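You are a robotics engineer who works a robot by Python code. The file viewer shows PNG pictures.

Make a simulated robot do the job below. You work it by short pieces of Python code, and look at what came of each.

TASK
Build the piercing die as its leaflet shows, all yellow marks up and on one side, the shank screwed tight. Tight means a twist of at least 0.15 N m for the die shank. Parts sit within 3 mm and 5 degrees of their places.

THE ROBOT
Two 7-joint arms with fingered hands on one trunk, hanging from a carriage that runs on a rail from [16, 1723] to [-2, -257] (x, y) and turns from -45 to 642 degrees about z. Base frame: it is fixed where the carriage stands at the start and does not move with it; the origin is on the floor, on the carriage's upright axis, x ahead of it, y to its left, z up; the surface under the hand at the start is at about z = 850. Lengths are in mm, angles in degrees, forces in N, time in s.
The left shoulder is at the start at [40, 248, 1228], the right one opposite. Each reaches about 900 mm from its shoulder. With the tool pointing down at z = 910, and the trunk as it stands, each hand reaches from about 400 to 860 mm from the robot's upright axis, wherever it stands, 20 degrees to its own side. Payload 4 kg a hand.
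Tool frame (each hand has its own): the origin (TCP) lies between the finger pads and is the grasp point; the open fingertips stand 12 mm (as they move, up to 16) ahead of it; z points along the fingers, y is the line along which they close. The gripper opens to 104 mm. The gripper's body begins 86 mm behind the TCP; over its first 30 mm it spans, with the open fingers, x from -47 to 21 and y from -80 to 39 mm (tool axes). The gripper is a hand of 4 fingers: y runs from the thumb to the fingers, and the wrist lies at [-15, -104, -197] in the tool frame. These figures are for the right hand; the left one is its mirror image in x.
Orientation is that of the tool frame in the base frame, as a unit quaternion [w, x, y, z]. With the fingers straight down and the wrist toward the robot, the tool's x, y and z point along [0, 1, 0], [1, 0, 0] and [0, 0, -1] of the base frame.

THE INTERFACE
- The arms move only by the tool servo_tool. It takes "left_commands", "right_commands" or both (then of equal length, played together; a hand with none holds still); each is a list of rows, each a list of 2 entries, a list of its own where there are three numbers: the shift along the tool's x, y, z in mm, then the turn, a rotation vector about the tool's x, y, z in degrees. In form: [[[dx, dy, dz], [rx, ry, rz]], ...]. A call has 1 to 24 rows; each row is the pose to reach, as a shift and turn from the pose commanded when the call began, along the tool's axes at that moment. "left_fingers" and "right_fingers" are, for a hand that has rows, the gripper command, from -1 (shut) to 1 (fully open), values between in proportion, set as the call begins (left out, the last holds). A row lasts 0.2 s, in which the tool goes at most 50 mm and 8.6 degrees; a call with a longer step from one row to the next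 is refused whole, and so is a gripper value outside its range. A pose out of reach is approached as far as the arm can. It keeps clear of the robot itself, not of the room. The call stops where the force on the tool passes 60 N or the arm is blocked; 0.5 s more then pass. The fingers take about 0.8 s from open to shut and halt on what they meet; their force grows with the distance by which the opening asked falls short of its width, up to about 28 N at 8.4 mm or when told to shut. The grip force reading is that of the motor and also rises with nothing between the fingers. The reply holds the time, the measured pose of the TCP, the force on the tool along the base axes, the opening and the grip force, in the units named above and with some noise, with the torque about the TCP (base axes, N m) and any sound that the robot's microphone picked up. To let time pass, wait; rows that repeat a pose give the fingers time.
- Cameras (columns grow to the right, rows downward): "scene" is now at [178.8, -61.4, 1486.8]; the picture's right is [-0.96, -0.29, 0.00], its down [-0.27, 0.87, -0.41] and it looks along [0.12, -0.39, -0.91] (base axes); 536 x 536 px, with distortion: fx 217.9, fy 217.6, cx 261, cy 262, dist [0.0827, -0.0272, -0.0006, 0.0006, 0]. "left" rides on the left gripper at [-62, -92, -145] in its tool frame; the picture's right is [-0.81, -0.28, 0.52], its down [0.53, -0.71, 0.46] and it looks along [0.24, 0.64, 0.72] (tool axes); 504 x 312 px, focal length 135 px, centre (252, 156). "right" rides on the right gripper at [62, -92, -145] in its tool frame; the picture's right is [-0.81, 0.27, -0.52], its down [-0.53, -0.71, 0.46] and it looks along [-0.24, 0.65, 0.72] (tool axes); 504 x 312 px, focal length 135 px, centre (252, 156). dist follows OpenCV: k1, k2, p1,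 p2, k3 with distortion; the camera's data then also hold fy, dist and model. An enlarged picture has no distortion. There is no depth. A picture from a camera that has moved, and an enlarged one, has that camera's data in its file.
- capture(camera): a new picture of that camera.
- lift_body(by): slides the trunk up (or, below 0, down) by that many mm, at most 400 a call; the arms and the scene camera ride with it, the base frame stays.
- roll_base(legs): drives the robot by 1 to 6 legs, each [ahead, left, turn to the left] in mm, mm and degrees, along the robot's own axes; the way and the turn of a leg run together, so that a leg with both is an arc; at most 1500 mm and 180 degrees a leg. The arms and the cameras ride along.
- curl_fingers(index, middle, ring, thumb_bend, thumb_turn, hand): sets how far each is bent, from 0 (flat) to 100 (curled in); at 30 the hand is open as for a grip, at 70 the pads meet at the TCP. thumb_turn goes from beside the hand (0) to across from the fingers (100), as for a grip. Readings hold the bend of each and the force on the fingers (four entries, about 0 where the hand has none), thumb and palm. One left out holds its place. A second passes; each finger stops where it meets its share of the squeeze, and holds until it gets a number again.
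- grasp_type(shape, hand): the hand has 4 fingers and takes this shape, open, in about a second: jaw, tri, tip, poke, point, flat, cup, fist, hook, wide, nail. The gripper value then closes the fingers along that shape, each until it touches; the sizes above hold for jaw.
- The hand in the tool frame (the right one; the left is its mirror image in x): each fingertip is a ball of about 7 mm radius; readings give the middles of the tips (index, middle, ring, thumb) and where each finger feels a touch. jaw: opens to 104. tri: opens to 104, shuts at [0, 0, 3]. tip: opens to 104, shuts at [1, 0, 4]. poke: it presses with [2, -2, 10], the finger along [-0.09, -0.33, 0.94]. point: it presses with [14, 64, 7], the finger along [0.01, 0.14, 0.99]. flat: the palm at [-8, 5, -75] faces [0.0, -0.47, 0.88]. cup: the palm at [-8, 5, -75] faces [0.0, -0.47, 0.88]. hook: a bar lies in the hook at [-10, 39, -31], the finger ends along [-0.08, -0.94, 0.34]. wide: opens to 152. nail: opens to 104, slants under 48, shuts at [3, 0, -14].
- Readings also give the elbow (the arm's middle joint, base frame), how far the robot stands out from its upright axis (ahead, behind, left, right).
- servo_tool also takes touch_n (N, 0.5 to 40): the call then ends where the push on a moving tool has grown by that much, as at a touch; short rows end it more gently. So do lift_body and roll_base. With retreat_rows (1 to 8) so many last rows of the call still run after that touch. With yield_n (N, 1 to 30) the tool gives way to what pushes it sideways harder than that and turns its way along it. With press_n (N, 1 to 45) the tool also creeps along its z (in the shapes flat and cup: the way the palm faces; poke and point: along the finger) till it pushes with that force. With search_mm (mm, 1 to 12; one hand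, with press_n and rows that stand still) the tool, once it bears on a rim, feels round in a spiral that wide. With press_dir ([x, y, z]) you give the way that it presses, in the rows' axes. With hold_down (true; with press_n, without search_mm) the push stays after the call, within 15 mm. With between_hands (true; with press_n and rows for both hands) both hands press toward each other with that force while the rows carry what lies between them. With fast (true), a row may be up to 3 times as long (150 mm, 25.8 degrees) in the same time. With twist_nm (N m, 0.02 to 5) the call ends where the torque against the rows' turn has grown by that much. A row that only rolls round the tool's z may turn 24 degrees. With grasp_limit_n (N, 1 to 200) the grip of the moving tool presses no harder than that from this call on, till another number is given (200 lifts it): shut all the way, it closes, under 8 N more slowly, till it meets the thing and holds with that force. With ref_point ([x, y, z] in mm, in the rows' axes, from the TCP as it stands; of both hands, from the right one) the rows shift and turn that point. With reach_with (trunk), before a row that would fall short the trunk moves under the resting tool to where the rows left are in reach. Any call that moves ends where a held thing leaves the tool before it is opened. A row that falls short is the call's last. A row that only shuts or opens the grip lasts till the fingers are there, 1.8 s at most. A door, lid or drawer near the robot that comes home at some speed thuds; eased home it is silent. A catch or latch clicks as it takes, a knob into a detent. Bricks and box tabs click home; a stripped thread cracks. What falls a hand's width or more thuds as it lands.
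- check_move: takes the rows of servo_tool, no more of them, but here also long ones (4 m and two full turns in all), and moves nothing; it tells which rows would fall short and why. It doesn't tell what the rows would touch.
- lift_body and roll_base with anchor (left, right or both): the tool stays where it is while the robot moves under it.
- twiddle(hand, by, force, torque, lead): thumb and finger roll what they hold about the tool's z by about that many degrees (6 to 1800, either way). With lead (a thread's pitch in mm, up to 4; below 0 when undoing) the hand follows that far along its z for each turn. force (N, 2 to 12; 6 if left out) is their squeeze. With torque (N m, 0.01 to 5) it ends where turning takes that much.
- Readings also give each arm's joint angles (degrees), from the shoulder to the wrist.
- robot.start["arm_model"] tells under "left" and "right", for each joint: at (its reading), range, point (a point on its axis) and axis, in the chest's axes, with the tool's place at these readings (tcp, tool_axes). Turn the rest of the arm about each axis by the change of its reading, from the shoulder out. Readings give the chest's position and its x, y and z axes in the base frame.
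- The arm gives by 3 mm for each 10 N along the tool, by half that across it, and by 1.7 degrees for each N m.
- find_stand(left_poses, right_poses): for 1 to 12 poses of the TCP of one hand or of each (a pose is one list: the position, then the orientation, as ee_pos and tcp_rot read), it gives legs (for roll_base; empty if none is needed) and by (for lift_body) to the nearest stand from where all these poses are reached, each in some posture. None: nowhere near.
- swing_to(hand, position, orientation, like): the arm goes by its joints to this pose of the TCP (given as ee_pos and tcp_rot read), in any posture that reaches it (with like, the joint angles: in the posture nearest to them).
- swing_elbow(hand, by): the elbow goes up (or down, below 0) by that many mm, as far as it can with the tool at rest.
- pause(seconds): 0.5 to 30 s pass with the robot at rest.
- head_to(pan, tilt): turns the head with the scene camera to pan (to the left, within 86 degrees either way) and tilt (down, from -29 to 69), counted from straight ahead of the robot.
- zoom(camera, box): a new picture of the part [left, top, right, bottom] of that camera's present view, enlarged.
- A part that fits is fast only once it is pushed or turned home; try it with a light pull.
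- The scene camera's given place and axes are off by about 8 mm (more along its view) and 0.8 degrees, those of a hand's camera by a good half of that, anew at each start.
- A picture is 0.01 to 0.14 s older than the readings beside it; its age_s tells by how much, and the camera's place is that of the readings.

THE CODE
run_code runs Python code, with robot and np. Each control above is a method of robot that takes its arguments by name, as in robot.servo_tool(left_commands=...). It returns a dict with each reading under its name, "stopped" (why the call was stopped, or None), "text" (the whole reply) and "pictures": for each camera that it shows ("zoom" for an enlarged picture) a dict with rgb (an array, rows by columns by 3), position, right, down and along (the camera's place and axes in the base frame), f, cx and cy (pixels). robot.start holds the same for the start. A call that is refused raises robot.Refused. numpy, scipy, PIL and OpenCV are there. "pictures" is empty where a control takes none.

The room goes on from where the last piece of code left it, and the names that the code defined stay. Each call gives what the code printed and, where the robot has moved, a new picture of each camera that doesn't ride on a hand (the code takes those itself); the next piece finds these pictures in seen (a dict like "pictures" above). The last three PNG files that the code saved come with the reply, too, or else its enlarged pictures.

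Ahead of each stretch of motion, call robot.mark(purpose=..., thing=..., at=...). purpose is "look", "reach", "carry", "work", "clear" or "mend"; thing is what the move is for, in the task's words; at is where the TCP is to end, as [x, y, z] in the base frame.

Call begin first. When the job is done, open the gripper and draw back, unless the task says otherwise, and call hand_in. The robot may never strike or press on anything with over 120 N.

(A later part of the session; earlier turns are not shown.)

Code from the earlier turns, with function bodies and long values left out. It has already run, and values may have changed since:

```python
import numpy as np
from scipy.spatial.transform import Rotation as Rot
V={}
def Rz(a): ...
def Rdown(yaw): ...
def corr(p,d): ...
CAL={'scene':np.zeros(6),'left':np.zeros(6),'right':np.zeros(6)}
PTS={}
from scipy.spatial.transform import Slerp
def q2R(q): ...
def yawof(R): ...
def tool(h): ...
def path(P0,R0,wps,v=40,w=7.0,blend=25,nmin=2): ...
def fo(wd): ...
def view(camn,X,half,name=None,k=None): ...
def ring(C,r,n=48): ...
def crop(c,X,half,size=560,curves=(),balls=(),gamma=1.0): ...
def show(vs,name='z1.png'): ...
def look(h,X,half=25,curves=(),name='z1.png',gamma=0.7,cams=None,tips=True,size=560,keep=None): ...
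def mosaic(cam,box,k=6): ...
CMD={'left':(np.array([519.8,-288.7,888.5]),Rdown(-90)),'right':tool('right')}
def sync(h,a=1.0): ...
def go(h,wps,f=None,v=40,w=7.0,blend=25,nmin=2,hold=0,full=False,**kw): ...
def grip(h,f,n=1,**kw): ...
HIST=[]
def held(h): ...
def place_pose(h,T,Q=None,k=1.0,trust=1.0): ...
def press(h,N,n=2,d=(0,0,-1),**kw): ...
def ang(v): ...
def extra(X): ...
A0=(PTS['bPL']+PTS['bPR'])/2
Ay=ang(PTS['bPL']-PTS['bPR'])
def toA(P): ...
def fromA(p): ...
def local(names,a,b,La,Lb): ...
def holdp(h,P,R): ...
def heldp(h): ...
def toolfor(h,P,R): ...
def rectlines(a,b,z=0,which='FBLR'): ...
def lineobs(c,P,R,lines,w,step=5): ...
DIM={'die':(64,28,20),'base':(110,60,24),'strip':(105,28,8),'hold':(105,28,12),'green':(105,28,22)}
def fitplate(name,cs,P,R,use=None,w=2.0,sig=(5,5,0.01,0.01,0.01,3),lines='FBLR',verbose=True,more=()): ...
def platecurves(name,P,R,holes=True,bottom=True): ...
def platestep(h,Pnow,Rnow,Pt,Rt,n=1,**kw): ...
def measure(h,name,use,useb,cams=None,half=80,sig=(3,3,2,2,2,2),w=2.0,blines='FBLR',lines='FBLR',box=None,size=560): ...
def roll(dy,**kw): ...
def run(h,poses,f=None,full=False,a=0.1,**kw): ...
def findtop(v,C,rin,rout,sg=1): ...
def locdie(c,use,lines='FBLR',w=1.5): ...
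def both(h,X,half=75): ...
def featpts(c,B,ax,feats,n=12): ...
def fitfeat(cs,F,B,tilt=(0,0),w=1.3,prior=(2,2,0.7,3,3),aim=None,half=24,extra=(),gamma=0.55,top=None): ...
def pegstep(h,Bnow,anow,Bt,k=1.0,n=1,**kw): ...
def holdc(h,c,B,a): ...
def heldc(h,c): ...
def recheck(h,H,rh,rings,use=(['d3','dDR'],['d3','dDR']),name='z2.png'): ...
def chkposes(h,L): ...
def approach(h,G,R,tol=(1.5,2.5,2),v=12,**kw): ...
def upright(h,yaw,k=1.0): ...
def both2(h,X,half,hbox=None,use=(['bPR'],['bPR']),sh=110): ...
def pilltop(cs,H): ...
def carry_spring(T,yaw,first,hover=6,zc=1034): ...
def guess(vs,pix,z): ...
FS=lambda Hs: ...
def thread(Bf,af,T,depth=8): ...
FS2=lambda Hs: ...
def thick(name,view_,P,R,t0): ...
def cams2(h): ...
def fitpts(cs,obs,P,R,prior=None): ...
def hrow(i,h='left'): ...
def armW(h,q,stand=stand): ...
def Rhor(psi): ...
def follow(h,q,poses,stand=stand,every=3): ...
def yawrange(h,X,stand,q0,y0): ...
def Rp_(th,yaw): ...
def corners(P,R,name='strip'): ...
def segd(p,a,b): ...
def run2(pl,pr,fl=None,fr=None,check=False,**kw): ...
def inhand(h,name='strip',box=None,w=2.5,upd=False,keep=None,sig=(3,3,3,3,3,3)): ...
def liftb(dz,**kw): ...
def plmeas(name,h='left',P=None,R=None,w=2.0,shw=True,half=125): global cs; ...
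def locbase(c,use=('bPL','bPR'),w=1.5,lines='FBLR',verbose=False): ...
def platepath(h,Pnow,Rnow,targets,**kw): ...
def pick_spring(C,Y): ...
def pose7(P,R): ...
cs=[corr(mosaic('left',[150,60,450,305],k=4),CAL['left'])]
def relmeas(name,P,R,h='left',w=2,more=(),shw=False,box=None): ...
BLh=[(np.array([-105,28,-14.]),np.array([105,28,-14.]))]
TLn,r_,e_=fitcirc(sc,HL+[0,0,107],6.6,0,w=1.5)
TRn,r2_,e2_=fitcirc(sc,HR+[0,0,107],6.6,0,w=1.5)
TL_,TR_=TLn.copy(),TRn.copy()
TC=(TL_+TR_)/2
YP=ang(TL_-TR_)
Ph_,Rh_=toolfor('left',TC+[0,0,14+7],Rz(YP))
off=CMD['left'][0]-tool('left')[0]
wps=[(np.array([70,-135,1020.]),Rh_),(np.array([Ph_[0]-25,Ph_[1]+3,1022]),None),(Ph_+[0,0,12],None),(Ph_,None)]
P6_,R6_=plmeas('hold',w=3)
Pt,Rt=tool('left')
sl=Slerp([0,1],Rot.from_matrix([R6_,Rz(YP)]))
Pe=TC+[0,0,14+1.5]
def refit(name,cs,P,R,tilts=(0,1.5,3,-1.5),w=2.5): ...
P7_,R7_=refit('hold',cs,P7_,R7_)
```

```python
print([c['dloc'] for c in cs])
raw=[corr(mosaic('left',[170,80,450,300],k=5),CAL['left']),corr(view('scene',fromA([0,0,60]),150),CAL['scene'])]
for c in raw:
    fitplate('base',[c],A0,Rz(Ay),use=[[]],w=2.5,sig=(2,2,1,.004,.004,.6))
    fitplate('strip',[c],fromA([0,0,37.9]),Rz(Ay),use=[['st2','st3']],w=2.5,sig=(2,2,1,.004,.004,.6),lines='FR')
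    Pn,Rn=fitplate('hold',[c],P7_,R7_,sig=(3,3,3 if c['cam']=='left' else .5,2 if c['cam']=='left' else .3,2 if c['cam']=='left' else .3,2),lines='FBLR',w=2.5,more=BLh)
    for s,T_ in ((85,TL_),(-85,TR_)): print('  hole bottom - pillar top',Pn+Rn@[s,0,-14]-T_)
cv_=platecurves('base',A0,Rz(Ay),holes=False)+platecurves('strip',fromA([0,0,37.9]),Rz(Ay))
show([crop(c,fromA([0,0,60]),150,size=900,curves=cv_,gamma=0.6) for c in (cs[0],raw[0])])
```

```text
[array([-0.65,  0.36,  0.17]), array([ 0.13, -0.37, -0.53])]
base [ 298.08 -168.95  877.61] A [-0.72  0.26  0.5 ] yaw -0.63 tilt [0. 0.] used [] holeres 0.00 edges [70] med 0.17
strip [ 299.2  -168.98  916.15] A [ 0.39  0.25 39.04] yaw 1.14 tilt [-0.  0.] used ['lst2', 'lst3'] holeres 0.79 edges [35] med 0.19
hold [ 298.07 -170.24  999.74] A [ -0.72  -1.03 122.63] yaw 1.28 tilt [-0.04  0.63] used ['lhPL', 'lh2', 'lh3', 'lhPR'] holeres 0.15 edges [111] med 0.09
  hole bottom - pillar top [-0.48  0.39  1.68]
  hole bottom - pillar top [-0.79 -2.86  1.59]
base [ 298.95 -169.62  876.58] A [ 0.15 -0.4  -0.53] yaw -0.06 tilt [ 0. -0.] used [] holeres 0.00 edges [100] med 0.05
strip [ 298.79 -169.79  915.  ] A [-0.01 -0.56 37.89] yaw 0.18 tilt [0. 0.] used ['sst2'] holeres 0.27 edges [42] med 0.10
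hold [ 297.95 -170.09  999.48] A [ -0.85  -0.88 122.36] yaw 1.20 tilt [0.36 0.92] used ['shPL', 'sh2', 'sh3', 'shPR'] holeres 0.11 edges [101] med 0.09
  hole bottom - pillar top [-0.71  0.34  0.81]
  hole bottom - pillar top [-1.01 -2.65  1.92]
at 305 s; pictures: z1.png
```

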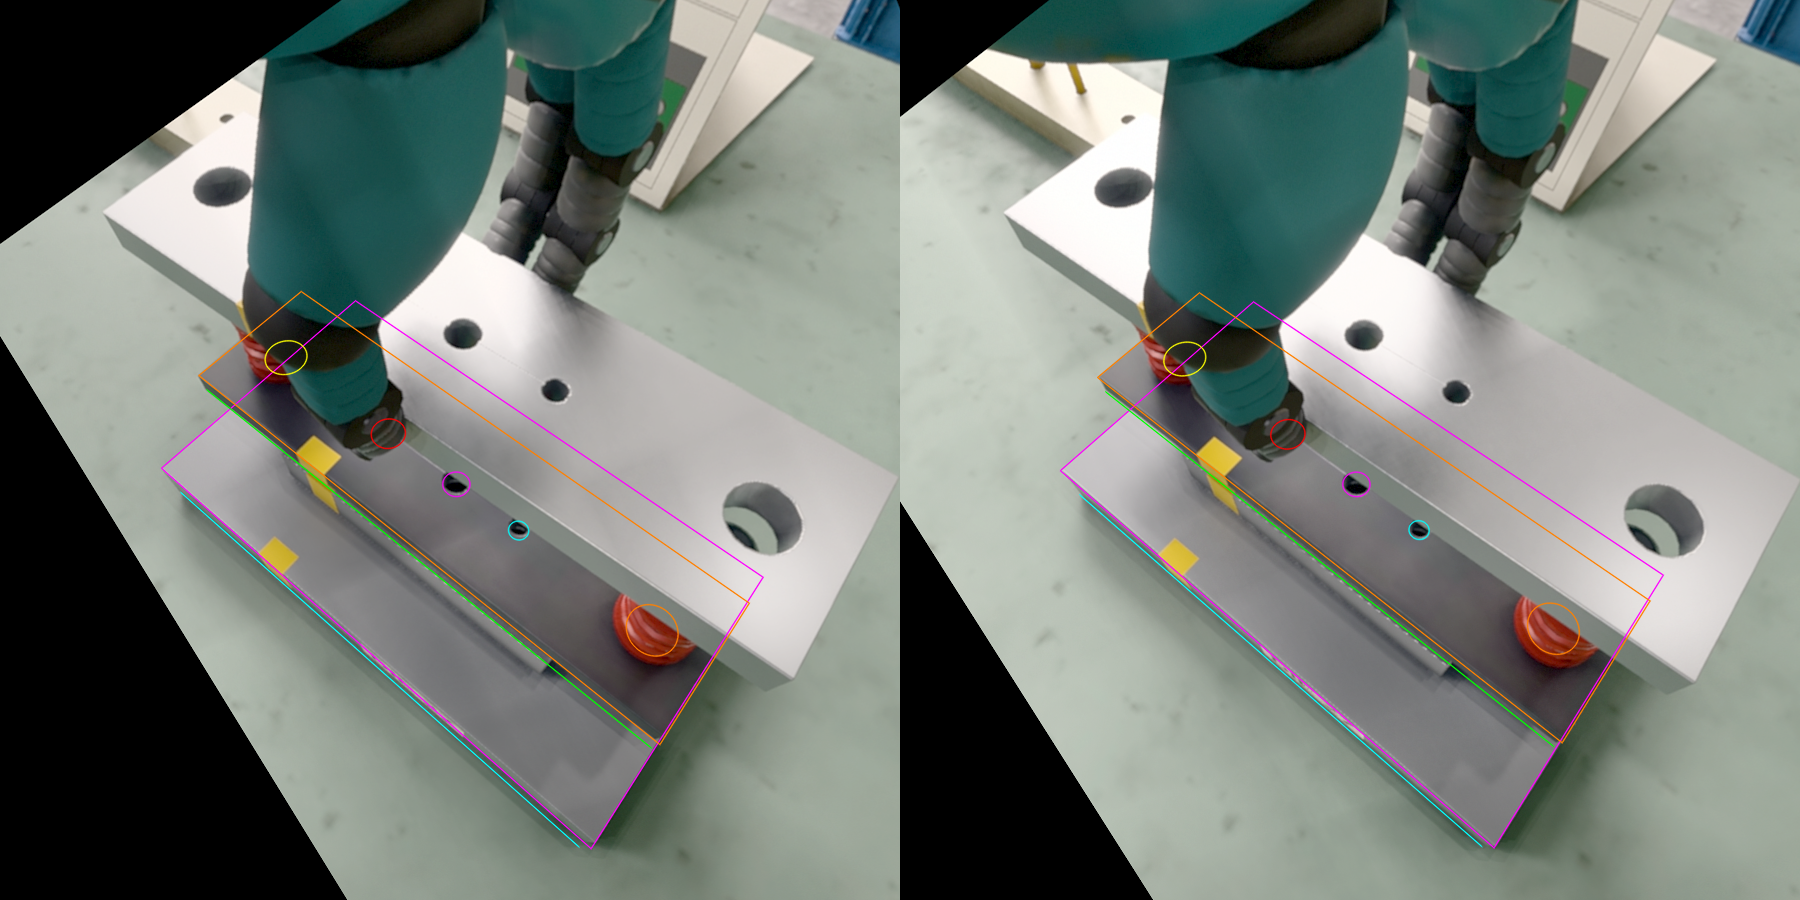

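```python
Pm_=np.array([297.95,-169.85,999.7]);Rm_=Rz(Ay+1.24)@Rot.from_euler('x',-0.7,degrees=True).as_matrix();print(np.degrees(Rm_[:2,2]))
holdp('left',Pm_,Rm_)
tg=[(np.r_[TC[:2],999.5],Rz(YP))]+[(np.r_[TC[:2],999.5-d],Rz(YP)) for d in (2,4.5,7.5,11)]
r=platepath('left',Pm_,Rm_,tg,full=True,touch_n=5)
def cams3(h):
    return [corr(mosaic(h,[170,80,450,300] if h=='left' else [54,80,334,300],k=4),CAL[h]),locbase(corr(view('scene',fromA([0,0,60]),150),CAL['scene']),use=[])]
cams2=cams3
P8_,R8_=plmeas('hold',w=2.5)
```

```text
[-0.01  0.7 ]
t306.3 left [ 296.4 -168.3  985.1] yaw -90.3 tilt [1.38 0.57] F [0.5, -0.7, -13.1] T [0.0, 0.0, -0.01] w 43.5 g 27.9 ff [13.1, 13.4, 0.0, 0.0, 26.3, 0.0] | stop: None
   > left_touch: [[-9.2, 28.1, 4.3], [7.5, 27.7, 4.2], -, [0.6, -27.7, 3.1]]
   tips [[-8.7, 31.7, 4.4], [8.3, 31.1, 4.1], [25.4, -4.0, -66.1], [-0.2, -32.1, 2.8]] q [38.8, 50.4, -77.6, 129.6, 25.1, -58.8, 38.1] chest [1.2, 45.4, 1391.0]
   err [ 0.06 -1.52  0.72]
hold [ 297.49 -168.25  987.08] A [ -1.32   0.96 109.96] yaw 0.28 tilt [0.16 0.2 ] used ['lhPL', 'lh2', 'lh3', 'lhPR', 'shPL', 'sh2', 'sh3', 'shPR'] holeres 0.99 edges [112, 92] med 0.13
  hole bottom - pillar top [ -1.11   0.99 -11.27]
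  hole bottom - pillar top [ -1.43   0.74 -10.8 ]
  tips in plate frame [ -9.69 -31.68  -7.04   7.3  -31.1   -6.28  -1.18  32.08  -4.35]
at 306 s; pictures: scene, z1.png
```

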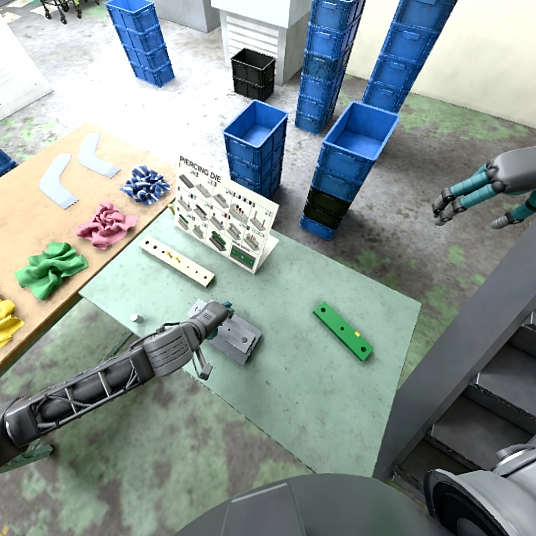

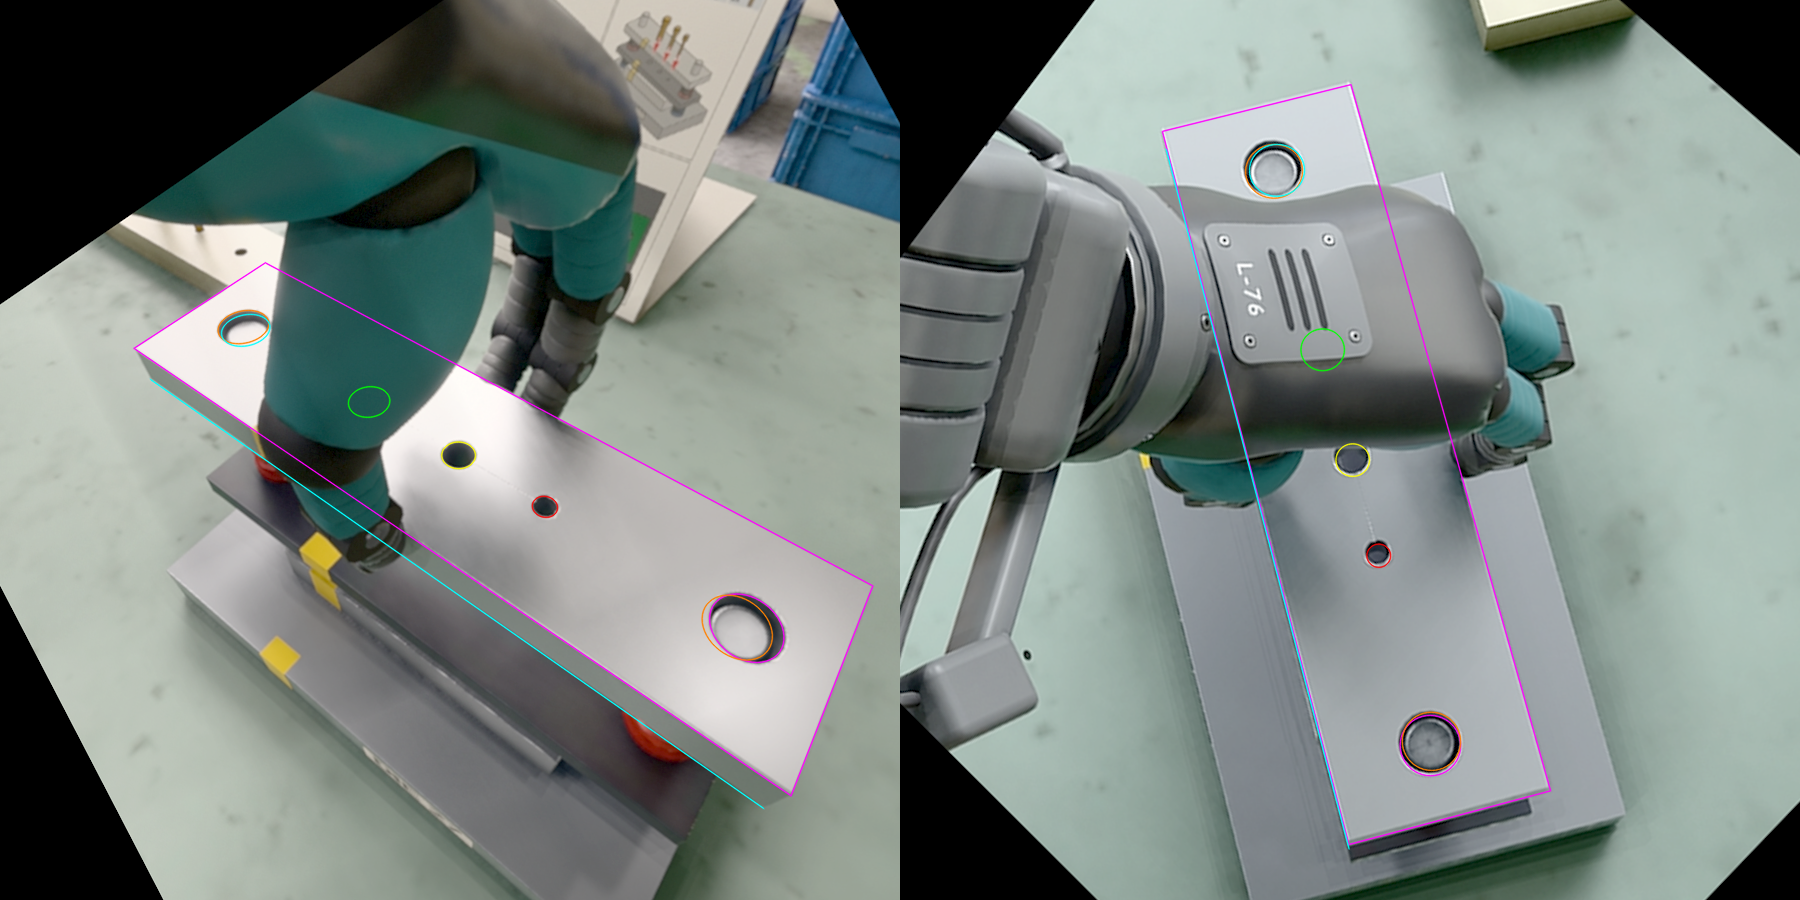

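```python
sl=Slerp([0,1],Rot.from_matrix([R8_,Rz(Ay)]));Pe=fromA([0,0,37.9+31.2+14-4])
tg=[];N=7
for i in range(1,N+1):
    s=i/N;k=min(1,i/3);tg.append((np.r_[P8_[:2]+(Pe[:2]-P8_[:2])*k*0.8,P8_[2]+(Pe[2]-P8_[2])*s],sl(k).as_matrix()))
r=platepath('left',P8_,R8_,tg,full=True,touch_n=10)
P9_,R9_=plmeas('hold',w=2.5)
```

```text
t308.1 left [ 298.7 -170.5  958.6] yaw -90.3 tilt [1.72 0.68] F [-1.5, 1.1, -3.7] T [-0.05, 0.05, 0.0] w 43.5 g 28.3 ff [12.3, 13.3, 0.1, 0.0, 27.7, 0.1] | stop: None
   > left_touch: [[-9.6, 27.9, 4.2], [8.0, 27.9, 3.4], -, [0.4, -27.1, 3.1]]
   tips [[-8.7, 31.7, 4.4], [8.3, 31.1, 4.1], [25.4, -4.0, -66.1], [-0.2, -32.1, 2.8]] q [36.7, 49.0, -78.6, 126.0, 22.1, -56.3, 37.9] chest [1.4, 45.4, 1391.2]
   err [ 1.3  -2.95  5.09]
hold [ 299.66 -169.84  961.67] A [ 0.86 -0.61 84.56] yaw 0.12 tilt [ 0.45 -0.42] used ['lhPL', 'lh2', 'lh3', 'lhPR', 'shPL', 'sh2', 'sh3', 'shPR'] holeres 0.54 edges [111, 102] med 0.18
  hole bottom - pillar top [  0.99  -0.67 -37.11]
  hole bottom - pillar top [  0.68  -0.48 -35.78]
  tips in plate frame [ -9.4  -32.39  -7.94   7.58 -31.76  -7.    -1.09  31.42  -5.72]
at 308 s; pictures: scene, z1.png
```

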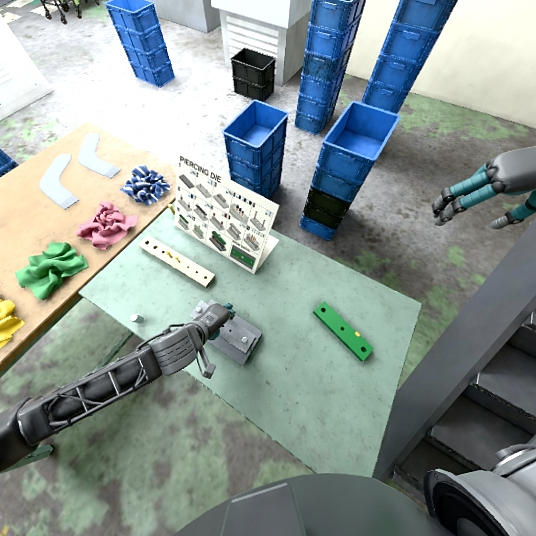

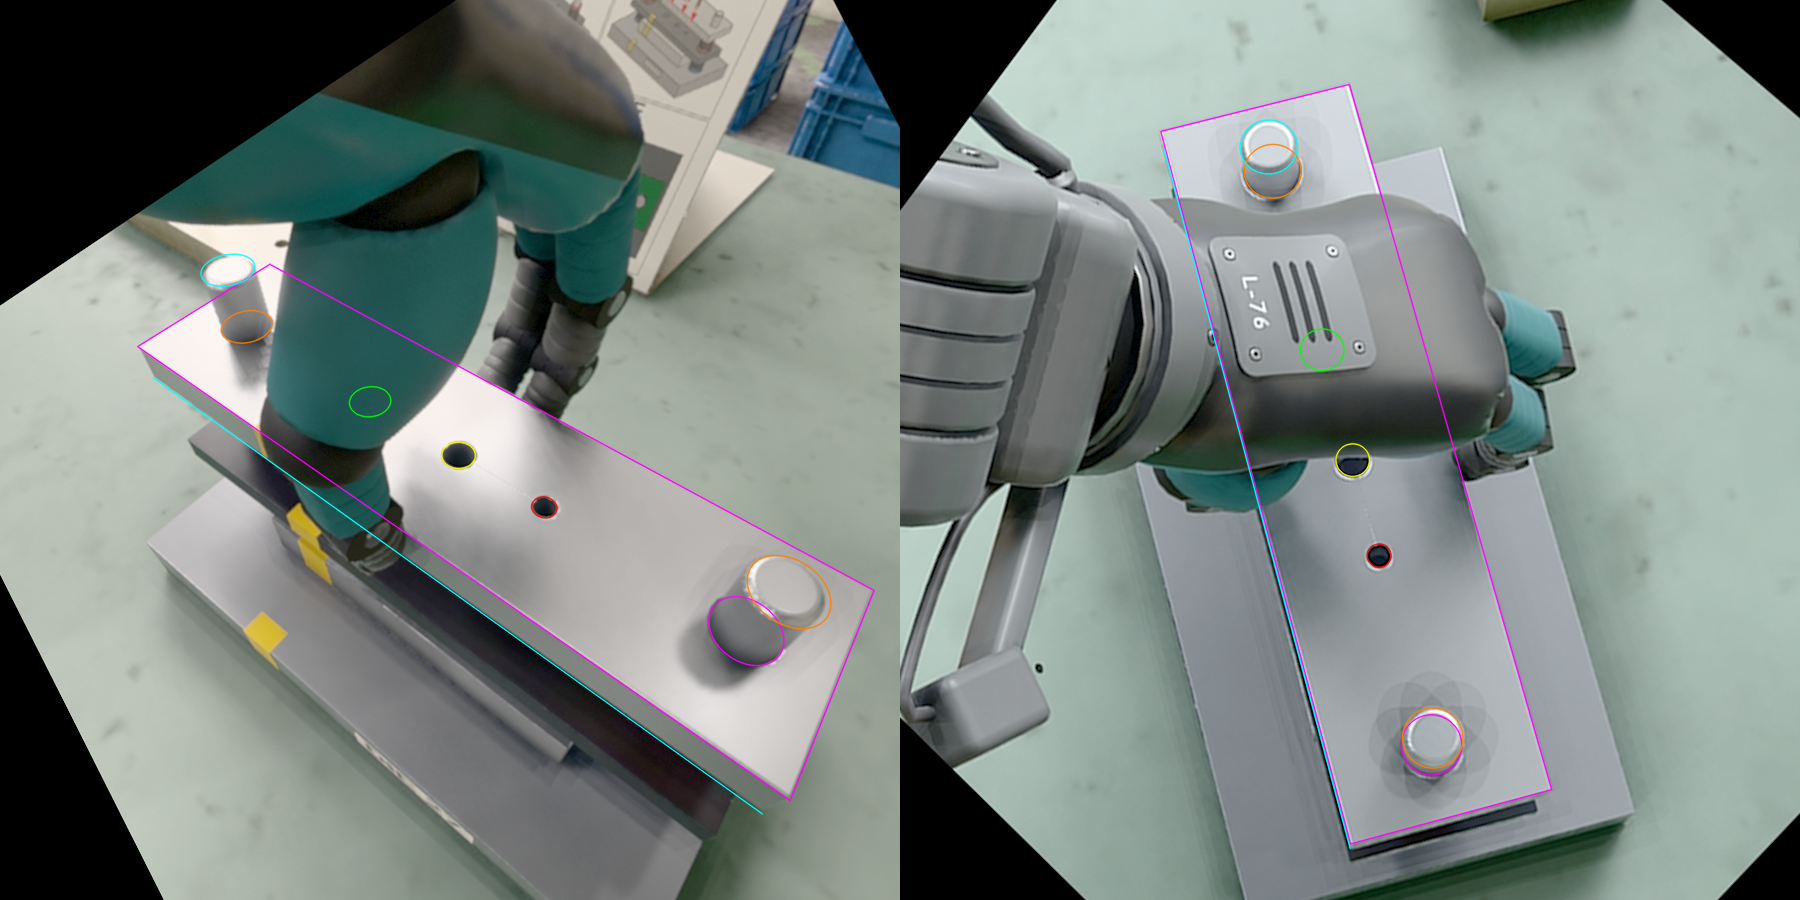

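```python
punS=np.array([604,-288.2,914.4]);punM=np.array([645.1,-288.4,915.6]);punL=np.array([791.2,-466.8,910.5])
a=corr(view('scene',(punS+punM)/2-[0,0,20],70),CAL['scene']);b=corr(view('scene',punL-[0,0,25],90),CAL['scene'])
c=corr(view('left',(punS+punM)/2-[0,0,20],70),CAL['left'])
show([crop(a,(punS+punM)/2-[0,0,20],55,size=600,curves=[ring(punS,5),ring(punM,6.5)]),crop(c,(punS+punM)/2-[0,0,20],55,size=600,curves=[ring(punS,5),ring(punM,6.5)]),crop(b,punL-[0,0,25],80,size=600,curves=[ring(punL,8)])])
print({k:v for k,v in PTS.items()} if isinstance(PTS,dict) else PTS)
print(list(V.keys()))
```

```text
{'bPL': array([ 383.84, -170.06,  877.14]), 'bDL': array([ 352.97, -154.75,  877.05]), 'bPR': array([ 213.77, -168.38,  877.08]), 'bDR': array([ 244.8 , -173.66,  877.08]), 'bFL': array([ 408.97, -110.58,  877.06]), 'bBL': array([ 407.94, -229.85,  877.08]), 'rack8': array([ 478.06, -287.19,  874.3 ]), 'rack3': array([ 688.06, -289.04,  874.29]), 'dow2': array([ 519.83, -287.33,  890.75]), 'dow1': array([ 561.66, -287.71,  890.75]), 'punS': array([ 604.04, -288.2 ,  914.43]), 'punM': array([ 645.08, -288.37,  915.59]), 'punL': array([ 791.16, -466.83,  910.48]), 'pil1': array([ 770.25, -289.12,  982.92]), 'pil2': array([ 728.67, -289.03,  982.9 ]), 'btnS': array([ 655.  , -371.53,  872.05]), 'btnM': array([ 480.54, -221.56,  872.01]), 'btnL': array([645.72, -70.35, 871.99]), 'red1': array([ 470.56, -155.33,  884.3 ]), 'red2': array([782.  , -54.67, 884.32]), 'blue1': array([ 697.63, -196.34,  880.44]), 'blue2': array([732.78, -52.58, 880.44]), 'shank': array([578.05, -46.74, 904.01]), 'stPL': array([ 344.04, -336.45,  862.39]), 'st1': array([ 291.88, -318.91,  862.38]), 'st2': array([ 260.59, -308.39,  862.41]), 'st3': array([ 234.03, -299.44,  862.39]), 'leafR': array([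 329.17, -400.57,  857.5 ]), 'leafL': array([ 747.01, -417.66,  859.01]), 'tabFL': array([844.55,  -8.38, 852.62]), 'bBR': array([ 188.43, -228.17,  877.07]), 'bFR': array([ 189.19, -108.2 ,  877.08]), 'stPR': array([ 182.82, -282.17,  862.39]), 'gPa': array([  41.34, -406.34,  874.84]), 'gC': array([ -39.79, -380.7 ,  874.86]), 'gPb': array([-120.83, -355.06,  874.87]), 'dDL': array([ 115.81, -158.5 ,  872.87]), 'd1': array([  92.84, -175.02,  872.87]), 'd2': array([  59.88, -177.11,  872.86]), 'd3': array([  31.98, -178.91,  872.88]), 'dDR': array([   9.36, -185.31,  872.85]), 'hPL': array([-45.46, -98.94, 864.42]), 'h1': array([-99.3 , -86.52, 866.  ]), 'h2': array([-131.6 ,  -79.14,  866.  ]), 'h3': array([-158.82,  -72.87,  866.  ]), 'hPR': array([-211.55,  -60.83,  866.  ])}
['s0', 'r0', 'l0', 's1', 'l1', 'r1', 'l2', 's2', 'l3', 'l4', 's4', 'l5', 's5', 'l6', 's6', 'l7', 'l8', 'l9', 'l10', 'l11', 's11', 's20', 'l20', 'fl1', 'ih0', 'ih1', 'ih2']
at 308 s; pictures: z1.png
```

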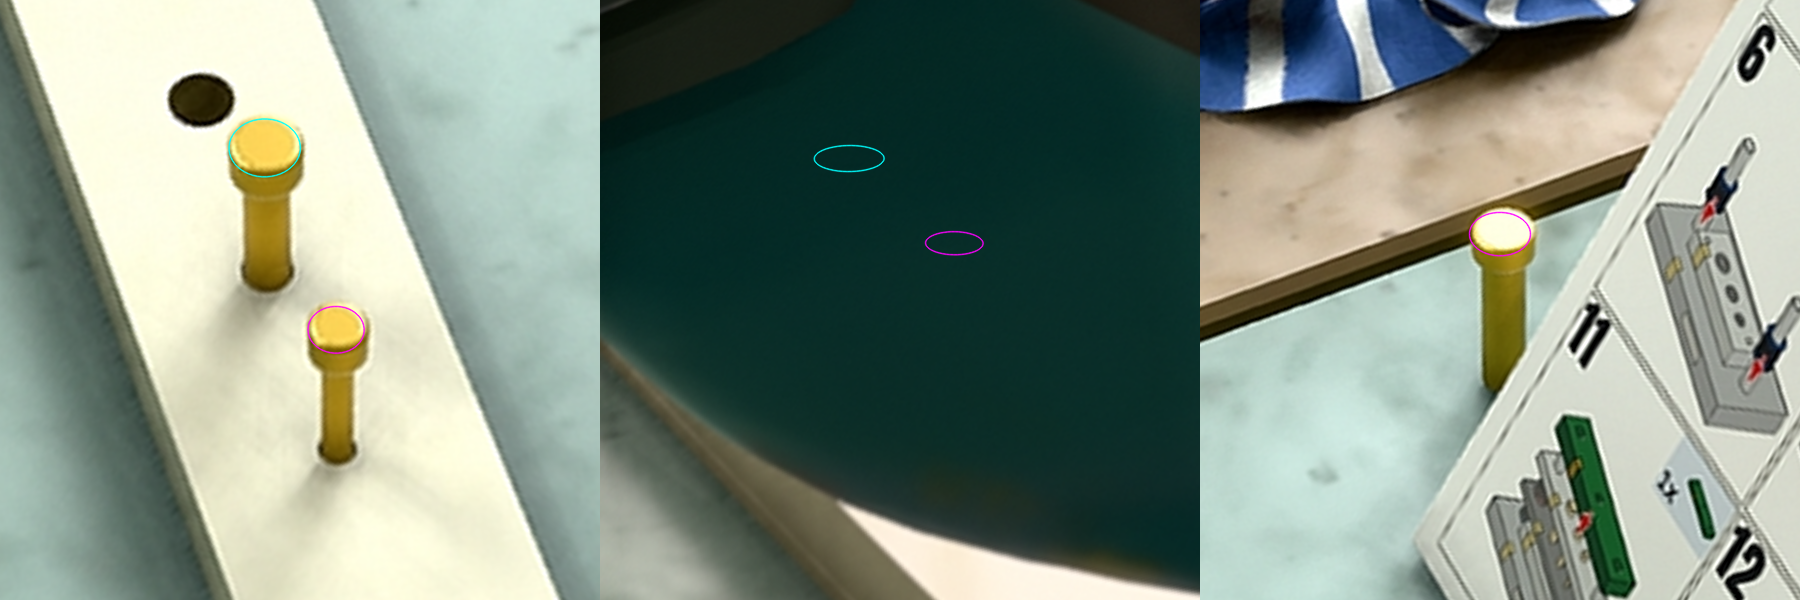

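```python
np.set_printoptions(precision=1,suppress=True,linewidth=220)
for i,r in enumerate(HIST[:84]):
    if r['left_grasp_force']>2 and r['left_gripper_width']<25:
        print(i,r['time'],r['left_shape'],r['left_ee_pos'],'yaw %.0f'%yawof(q2R(r['left_tcp_rot'])),'w',r['left_gripper_width'],'g',r['left_grasp_force'],[r['left_finger forces'][k] for k in (0,1,4)],[r['left_fingertips'][k] for k in (0,1,3)])
np.set_printoptions(precision=2,suppress=True,linewidth=200)
P,R=CMD['left']
for Y in (-90,-75):
    chkposes('left',[(P+[0,0,55],R),(punS+[0,0,60],Y),(punS,Y),(punM+[0,0,60],Y),(punM,Y),(fromA([-31,0,160]),-100),(fromA([-31,0,95]),-100)])
```

```text
5 31.1 tip [562.7, -288.1, 888.3] yaw -90 w 5.1 g 5.2 [7.7, 0.0, 6.9] [[-1.7, 6.8, 4.0], [9.4, -2.9, -53.2], [0.1, -9.8, 1.0]]
6 32.3 tip [564.5, -286.8, 915.6] yaw -90 w 4.0 g 5.8 [4.5, 0.0, 4.6] [[-1.7, 6.8, 4.0], [8.8, -3.4, -58.1], [-0.1, -10.7, 2.0]]
7 35.7 tip [245.0, -174.8, 917.6] yaw -100 w 5.8 g 5.7 [4.4, 0.0, 4.4] [[-1.9, 7.9, 3.5], [8.8, -3.4, -58.1], [-1.5, -11.4, 2.8]]
8 36.9 tip [247.5, -176.9, 909.5] yaw -100 w 5.8 g 5.4 [4.4, 0.0, 4.5] [[-1.9, 7.9, 3.5], [8.8, -3.4, -58.1], [-1.5, -11.4, 2.8]]
9 38.0 tip [246.1, -172.9, 910.9] yaw -100 w 5.8 g 5.7 [4.4, 0.0, 4.3] [[-1.9, 7.9, 3.5], [8.8, -3.4, -58.1], [-1.5, -11.4, 2.8]]
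10 38.5 tip [246.5, -173.3, 911.1] yaw -100 w 5.8 g 5.2 [4.4, 0.0, 4.4] [[-1.9, 7.9, 3.5], [8.8, -3.4, -58.1], [-1.5, -11.4, 2.8]]
11 39.0 tip [246.8, -173.7, 910.9] yaw -100 w 5.8 g 5.3 [4.4, 0.0, 4.4] [[-1.9, 7.9, 3.5], [8.8, -3.4, -58.1], [-1.5, -11.4, 2.8]]
12 39.5 tip [247.7, -175.2, 910.0] yaw -100 w 4.3 g 5.2 [3.9, 0.0, 4.1] [[-1.9, 7.9, 3.5], [8.8, -3.4, -58.1], [-1.1, -10.5, 2.6]]
13 40.2 tip [247.2, -175.2, 908.2] yaw -100 w 4.1 g 5.8 [4.0, 0.0, 4.2] [[-1.9, 7.9, 3.5], [8.8, -3.4, -58.1], [-1.6, -11.2, 3.4]]
14 42.0 tip [247.2, -174.8, 903.7] yaw -100 w 6.3 g 5.9 [4.2, 0.0, 4.1] [[-1.2, 7.6, 4.1], [7.7, -3.5, -58.3], [-1.1, -11.1, 1.6]]
15 43.4 tip [247.7, -174.6, 888.3] yaw -100 w 6.2 g 5.5 [4.3, 0.0, 4.3] [[-1.2, 7.6, 4.1], [7.7, -3.5, -58.3], [-1.1, -11.1, 1.6]]
21 60.0 tri [61.1, -177.4, 895.9] yaw -87 w 0.1 g 8.9 [0.0, 0.1, 0.0] [[-9.2, 10.3, 5.1], [8.6, 1.0, 3.0], [-2.6, 1.4, 2.5]]
37 85.3 tri [481.6, -221.1, 873.0] yaw -115 w 16.8 g 14.0 [5.0, 4.7, 8.3] [[-9.1, 13.9, 3.1], [9.1, 13.3, 2.4], [-2.1, -9.1, 0.1]]
41 90.9 tri [479.3, -223.3, 869.9] yaw -147 w 8.4 g 16.3 [7.4, 9.3, 14.3] [[-9.2, 11.3, 4.6], [9.6, 11.3, 3.5], [-1.5, -10.9, 2.9]]
42 93.2 tri [294.0, -169.6, 921.8] yaw -112 w 8.4 g 16.0 [7.6, 9.4, 14.0] [[-9.4, 10.4, 3.8], [9.6, 11.3, 3.5], [-1.5, -10.9, 2.9]]
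43 94.0 tri [295.9, -167.5, 915.6] yaw -112 w 8.9 g 16.3 [6.8, 8.5, 14.3] [[-9.4, 10.4, 3.8], [10.3, 11.0, 2.4], [-1.3, -11.0, 1.6]]
44 94.7 tri [294.9, -166.9, 915.7] yaw -112 w 8.1 g 15.8 [6.4, 8.6, 13.7] [[-9.4, 10.4, 3.8], [10.1, 11.3, 5.2], [0.4, -10.5, 2.7]]
45 96.2 tri [295.9, -167.2, 907.8] yaw -112 w 8.0 g 16.3 [6.7, 8.7, 19.5] [[-9.4, 10.4, 3.8], [10.1, 11.3, 5.2], [0.4, -10.5, 2.7]]
49 103.1 tri [646.6, -68.7, 871.7] yaw -112 w 11.6 g 11.1 [4.5, 4.7, 7.8] [[-9.5, 9.2, 2.8], [8.9, 10.6, 4.1], [-0.4, -18.0, 2.8]]
50 106.2 tri [328.9, -172.3, 923.3] yaw -112 w 11.2 g 10.9 [7.8, 8.0, 11.2] [[-9.5, 9.2, 2.8], [8.4, 10.8, 2.4], [0.6, -16.7, 3.2]]
51 107.0 tri [328.5, -170.8, 918.4] yaw -112 w 11.2 g 10.8 [7.8, 8.1, 11.4] [[-9.5, 9.2, 2.8], [8.4, 10.8, 2.4], [0.6, -16.7, 3.2]]
52 109.1 tri [325.0, -171.7, 907.8] yaw -112 w 9.9 g 16.4 [8.4, 10.3, 18.3] [[-9.6, 8.3, 4.3], [7.3, 10.8, 3.9], [0.6, -16.7, 3.2]]
56 118.3 tri [654.2, -370.4, 870.4] yaw -15 w 7.9 g 8.8 [3.4, 3.5, 5.7] [[-8.6, 8.1, 2.8], [8.4, 7.3, 4.0], [-1.4, -11.3, 1.8]]
57 122.6 tri [266.7, -169.4, 918.2] yaw -118 w 7.9 g 11.5 [4.7, 5.5, 7.8] [[-8.8, 8.2, 3.8], [9.8, 8.1, 3.0], [-0.1, -10.8, 1.4]]
58 123.5 tri [268.6, -170.4, 917.7] yaw -118 w 7.9 g 11.1 [4.7, 5.5, 7.8] [[-8.8, 8.2, 3.8], [9.8, 8.1, 3.0], [-0.1, -10.8, 1.4]]
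59 124.4 tri [267.8, -167.8, 915.5] yaw -118 w 7.9 g 11.0 [4.7, 5.5, 7.7] [[-8.8, 8.2, 3.8], [9.8, 8.1, 3.0], [-0.1, -10.8, 1.4]]
60 126.2 tri [269.0, -169.2, 912.9] yaw -118 w 8.0 g 11.1 [5.0, 5.7, 8.7] [[-8.8, 8.2, 3.8], [9.0, 6.7, 3.4], [-0.1, -10.8, 1.4]]
61 128.2 tri [268.3, -168.6, 907.6] yaw -118 w 8.0 g 10.8 [4.7, 6.9, 12.8] [[-8.8, 8.2, 3.8], [8.4, 7.9, 3.3], [-0.1, -10.8, 1.4]]
66 138.1 tri [771.3, -288.6, 976.4] yaw -55 w 5.8 g 13.9 [8.1, 8.3, 12.6] [[-9.3, 11.8, 4.3], [10.1, 8.5, 4.2], [-0.2, -11.1, 2.8]]
67 139.6 tri [770.3, -288.1, 1010.3] yaw -55 w 6.1 g 20.2 [15.4, 11.8, 15.8] [[-9.4, 12.5, 4.1], [10.2, 3.3, 0.8], [-0.6, -8.1, 2.2]]
68 144.0 tri [217.5, -166.6, 1008.2] yaw -132 w 6.1 g 15.5 [15.9, 6.5, 11.6] [[-8.6, 16.3, 5.6], [9.2, 2.3, 2.2], [-1.1, -6.5, 1.8]]
69 144.8 tri [220.3, -167.3, 998.6] yaw -132 w 5.1 g 16.3 [14.7, 5.8, 11.5] [[-9.3, 15.2, 5.4], [8.7, 2.9, 2.7], [-0.9, -7.4, 2.5]]
70 145.5 tri [220.5, -167.2, 999.1] yaw -132 w 5.1 g 16.3 [14.7, 5.8, 11.4] [[-9.3, 15.2, 5.4], [8.7, 2.9, 2.7], [-0.9, -7.4, 2.5]]
71 146.3 tri [221.0, -170.5, 997.4] yaw -132 w 3.8 g 16.3 [12.6, 2.9, 10.7] [[-10.7, 14.1, 4.7], [8.5, 4.9, 3.1], [-0.9, -7.4, 2.5]]
72 147.0 tri [223.0, -169.6, 998.4] yaw -132 w 4.5 g 16.1 [15.1, 6.8, 11.7] [[-10.6, 14.9, 4.9], [9.9, 4.5, 2.7], [-0.1, -8.0, 1.5]]
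73 147.8 tri [224.5, -168.8, 991.2] yaw -132 w 4.5 g 16.4 [15.1, 6.7, 11.7] [[-10.6, 14.9, 4.9], [9.9, 4.5, 2.7], [-0.1, -8.0, 1.5]]
74 149.8 tri [219.5, -168.1, 976.6] yaw -132 w 4.2 g 15.9 [13.3, 3.5, 11.9] [[-10.4, 15.2, 3.8], [8.5, 5.1, 3.3], [-1.2, -7.7, 1.7]]
78 157.5 tri [729.3, -288.2, 977.3] yaw -60 w 7.8 g 9.9 [4.0, 4.6, 7.0] [[-8.4, 7.6, 4.7], [9.0, 9.7, 4.6], [0.2, -13.5, 2.1]]
79 159.1 tri [728.8, -288.2, 1004.2] yaw -60 w 6.4 g 11.1 [6.0, 7.7, 10.0] [[-8.8, 5.8, 3.6], [8.0, 9.5, 4.0], [0.2, -13.5, 2.1]]
80 162.1 tri [383.1, -171.0, 1006.3] yaw -108 w 6.4 g 11.1 [5.5, 7.2, 9.7] [[-8.8, 5.8, 3.6], [9.2, 9.6, 4.2], [0.2, -13.5, 2.1]]
81 163.1 tri [383.1, -170.5, 993.5] yaw -108 w 6.4 g 11.3 [5.5, 7.4, 9.8] [[-8.8, 5.8, 3.6], [9.2, 9.6, 4.2], [0.2, -13.5, 2.1]]
82 164.9 tri [383.2, -170.5, 978.3] yaw -108 w 6.0 g 11.8 [4.5, 7.3, 9.9] [[-9.5, 5.1, 3.4], [9.2, 9.6, 4.2], [-1.2, -13.8, 3.1]]
every row is in reach
left fingertips at the last pose, as now bent (base frame): [[254.0, -200.0, 969.0], [271.0, -203.0, 969.0], [294.0, -170.0, 1039.0], [274.0, -139.0, 970.0]]
every row is in reach
left fingertips at the last pose, as now bent (base frame): [[254.0, -200.0, 969.0], [271.0, -203.0, 969.0], [294.0, -170.0, 1039.0], [274.0, -139.0, 970.0]]
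at 308 s; pictures: scene
```

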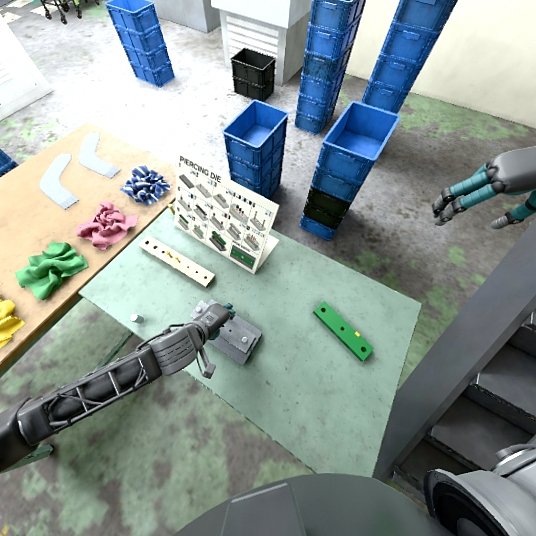

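```python
robot.mark(purpose='clear',thing='punch holder plate',at=[300,-170,1010])
r=grip('left',fo(70));sync('left',0.7)
P,R=CMD['left'];Y=-85
robot.mark(purpose='reach',thing='small punch',at=[float(v) for v in punS])
poses=path(P,R,[([P[0],P[1],1012],R),([440,-222,1015],Rdown(-88)),(punS+[-20,8,75],Rdown(Y)),(punS+[0,0,45],None),(punS+[0,0,20],None)],v=42,blend=15)
r=run('left',poses,full=True,a=0.3)
vs=look('left',punS-[0,0,15],35,curves=[ring(punS,5.5),ring(punS-[0,0,7],5.5),ring(np.r_[punS[:2],873.5],3)],tips=(0,1,3),size=800)
sc=locbase(corr(view('scene',fromA([0,0,60]),150),CAL['scene']),use=[])
PHo,RHo=fitplate('hold',[sc],fromA([0,0,84]),Rz(Ay),sig=(2,2,1,.004,.004,1),lines='FBLR',w=1.5,use=[['h1','h2','h3']])
```

```text
t310.9 left [ 299.4 -168.   959.3] yaw -90.3 tilt [1.95 1.03] F [-0.5, -0.8, -0.2] T [-0.01, 0.01, -0.01] w 70.7 g 0.0 ff [0.0, 0.0, 0.0, 0.0, 0.0, 0.0] | stop: None
   tips [[-9.0, 42.3, 4.0], [9.6, 42.3, 4.1], [24.5, -7.4, -55.6], [0.9, -43.1, 3.1]] q [36.6, 49.2, -78.6, 126.3, 22.1, -56.5, 37.9] chest [1.6, 45.1, 1391.1]
   err [ 2.   -0.45  5.79]
t313.8 left [ 600.  -290.4  929.1] yaw -85.2 tilt [-0.11 -0.  ] F [-0.2, 0.0, -0.8] T [0.0, 0.0, 0.03] w 70.6 g 0.0 ff [0.0, 0.1, 0.0, 0.1, 0.0, 0.1] | stop: None
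   tips [[-9.0, 42.3, 4.0], [9.6, 42.3, 4.1], [24.5, -7.4, -55.6], [0.9, -43.1, 3.1]] q [52.9, 33.6, -68.6, 63.1, 74.7, -40.1, -18.6] chest [1.6, 45.1, 1391.6]
   (resync, err [-4.  -2.2 -5.3] )
hold [ 299.51 -169.13  961.05] A [ 0.7   0.1  83.94] yaw 0.29 tilt [0. 0.] used ['sh1', 'sh2', 'sh3'] holeres 0.09 edges [106] med 0.05
at 314 s; pictures: scene, z1.png
```

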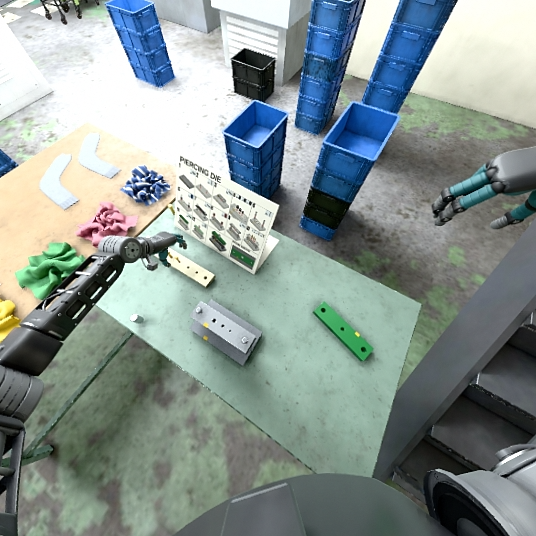

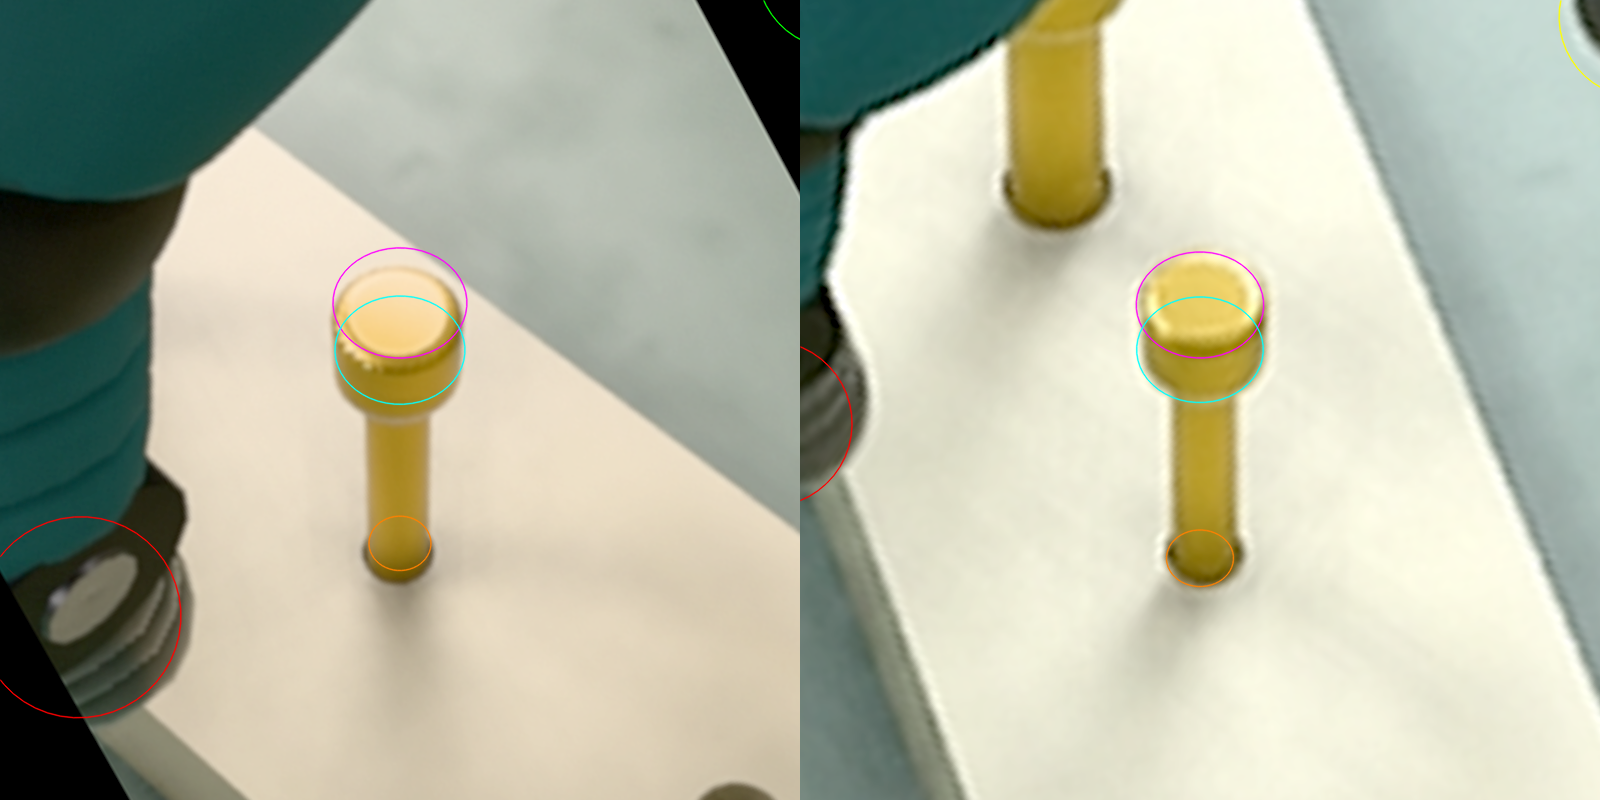

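```python
def FPU(rh,rs,s0=-34,s1=-16,hh=7.5):
    return [('arc',-hh,rh,-75,75),('arc',-0.4,rh-0.35,120,240),('side',1,rh,-hh+.5,-1.3),('side',-1,rh,-hh+.5,-1.3),('side',1,rs,s0,s1),('side',-1,rs,s0,s1)]
c2=[v['src'] for v in vs]
Tl,al=fitfeat(c2[:1],[FPU(5.2,2.8)],punS,w=1.6,prior=(2,2,0.6,.5,.5),aim=punS-[0,0,15],half=30)
Ts,as_=fitfeat(c2[1:],[FPU(5.2,2.8)],punS,w=1.2,prior=(1,1,0.3,.5,.5),aim=punS-[0,0,15],half=30)
def goto_pinch(C,Y,yoff,dz,op,k=0.8):
    R=Rdown(Y);G=np.array(C)-[0,0,dz]-R@[0.0,yoff,0]
    Gc=G+(CMD['left'][0]-tool('left')[0])*k
    return go('left',[(Gc,R)],f=fo(op),v=10,a=0.2,touch_n=3,full=True)
r=goto_pinch(0.6*Tl+0.4*Ts,Y,-0.5,0.3,30)
vs=look('left',punS-[0,0,10],30,curves=[ring(punS,5.2),ring(punS-[0,0,7.5],5.2)],tips=(0,1,3),size=800,name='z2.png')
c2=[v['src'] for v in vs]
Tl,al=fitfeat(c2[:1],[FPU(5.2,2.8)],punS,w=1.6,prior=(2,2,0.6,.5,.5),aim=punS-[0,0,15],half=30)
P,R=tool('left');print('top in tool',R.T@(Tl-P),R.T@(punS-P))
```

```text
fit bottom [ 603.01 -286.77  915.44] tilt [ 0.16 -0.05] moved [-0.99  1.43  1.04] n [71] med 0.11
fit bottom [ 603.6  -288.37  914.42] tilt [0.06 0.16] moved [-0.4  -0.17  0.02] n [67] med 0.12
t315.0 left [ 604.5 -288.   916.7] yaw -85.2 tilt [0. 0.] F [0.8, -0.4, 0.6] T [-0.03, -0.02, 0.03] w 30.1 g 0.1 ff [0.0, 0.0, 0.1, 0.0, 0.1, 0.1] | stop: None
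   tips [[-8.8, 21.1, 3.3], [9.1, 21.6, 4.2], [24.5, -7.4, -55.6], [-0.7, -22.6, 3.0]] q [52.8, 32.7, -69.8, 59.9, 77.1, -38.2, -21.6] chest [-0.8, 46.0, 1390.8]
   err [ 1.21 -0.09  1.96]
fit bottom [ 603.55 -288.27  915.4 ] tilt [ 0.13 -0.03] moved [-0.45 -0.07  1.  ] n [70] med 0.14
top in tool [-0.97  0.19  1.3 ] [-0.52  0.16  2.3 ]
at 315 s; pictures: scene, z2.png, z1.png
```

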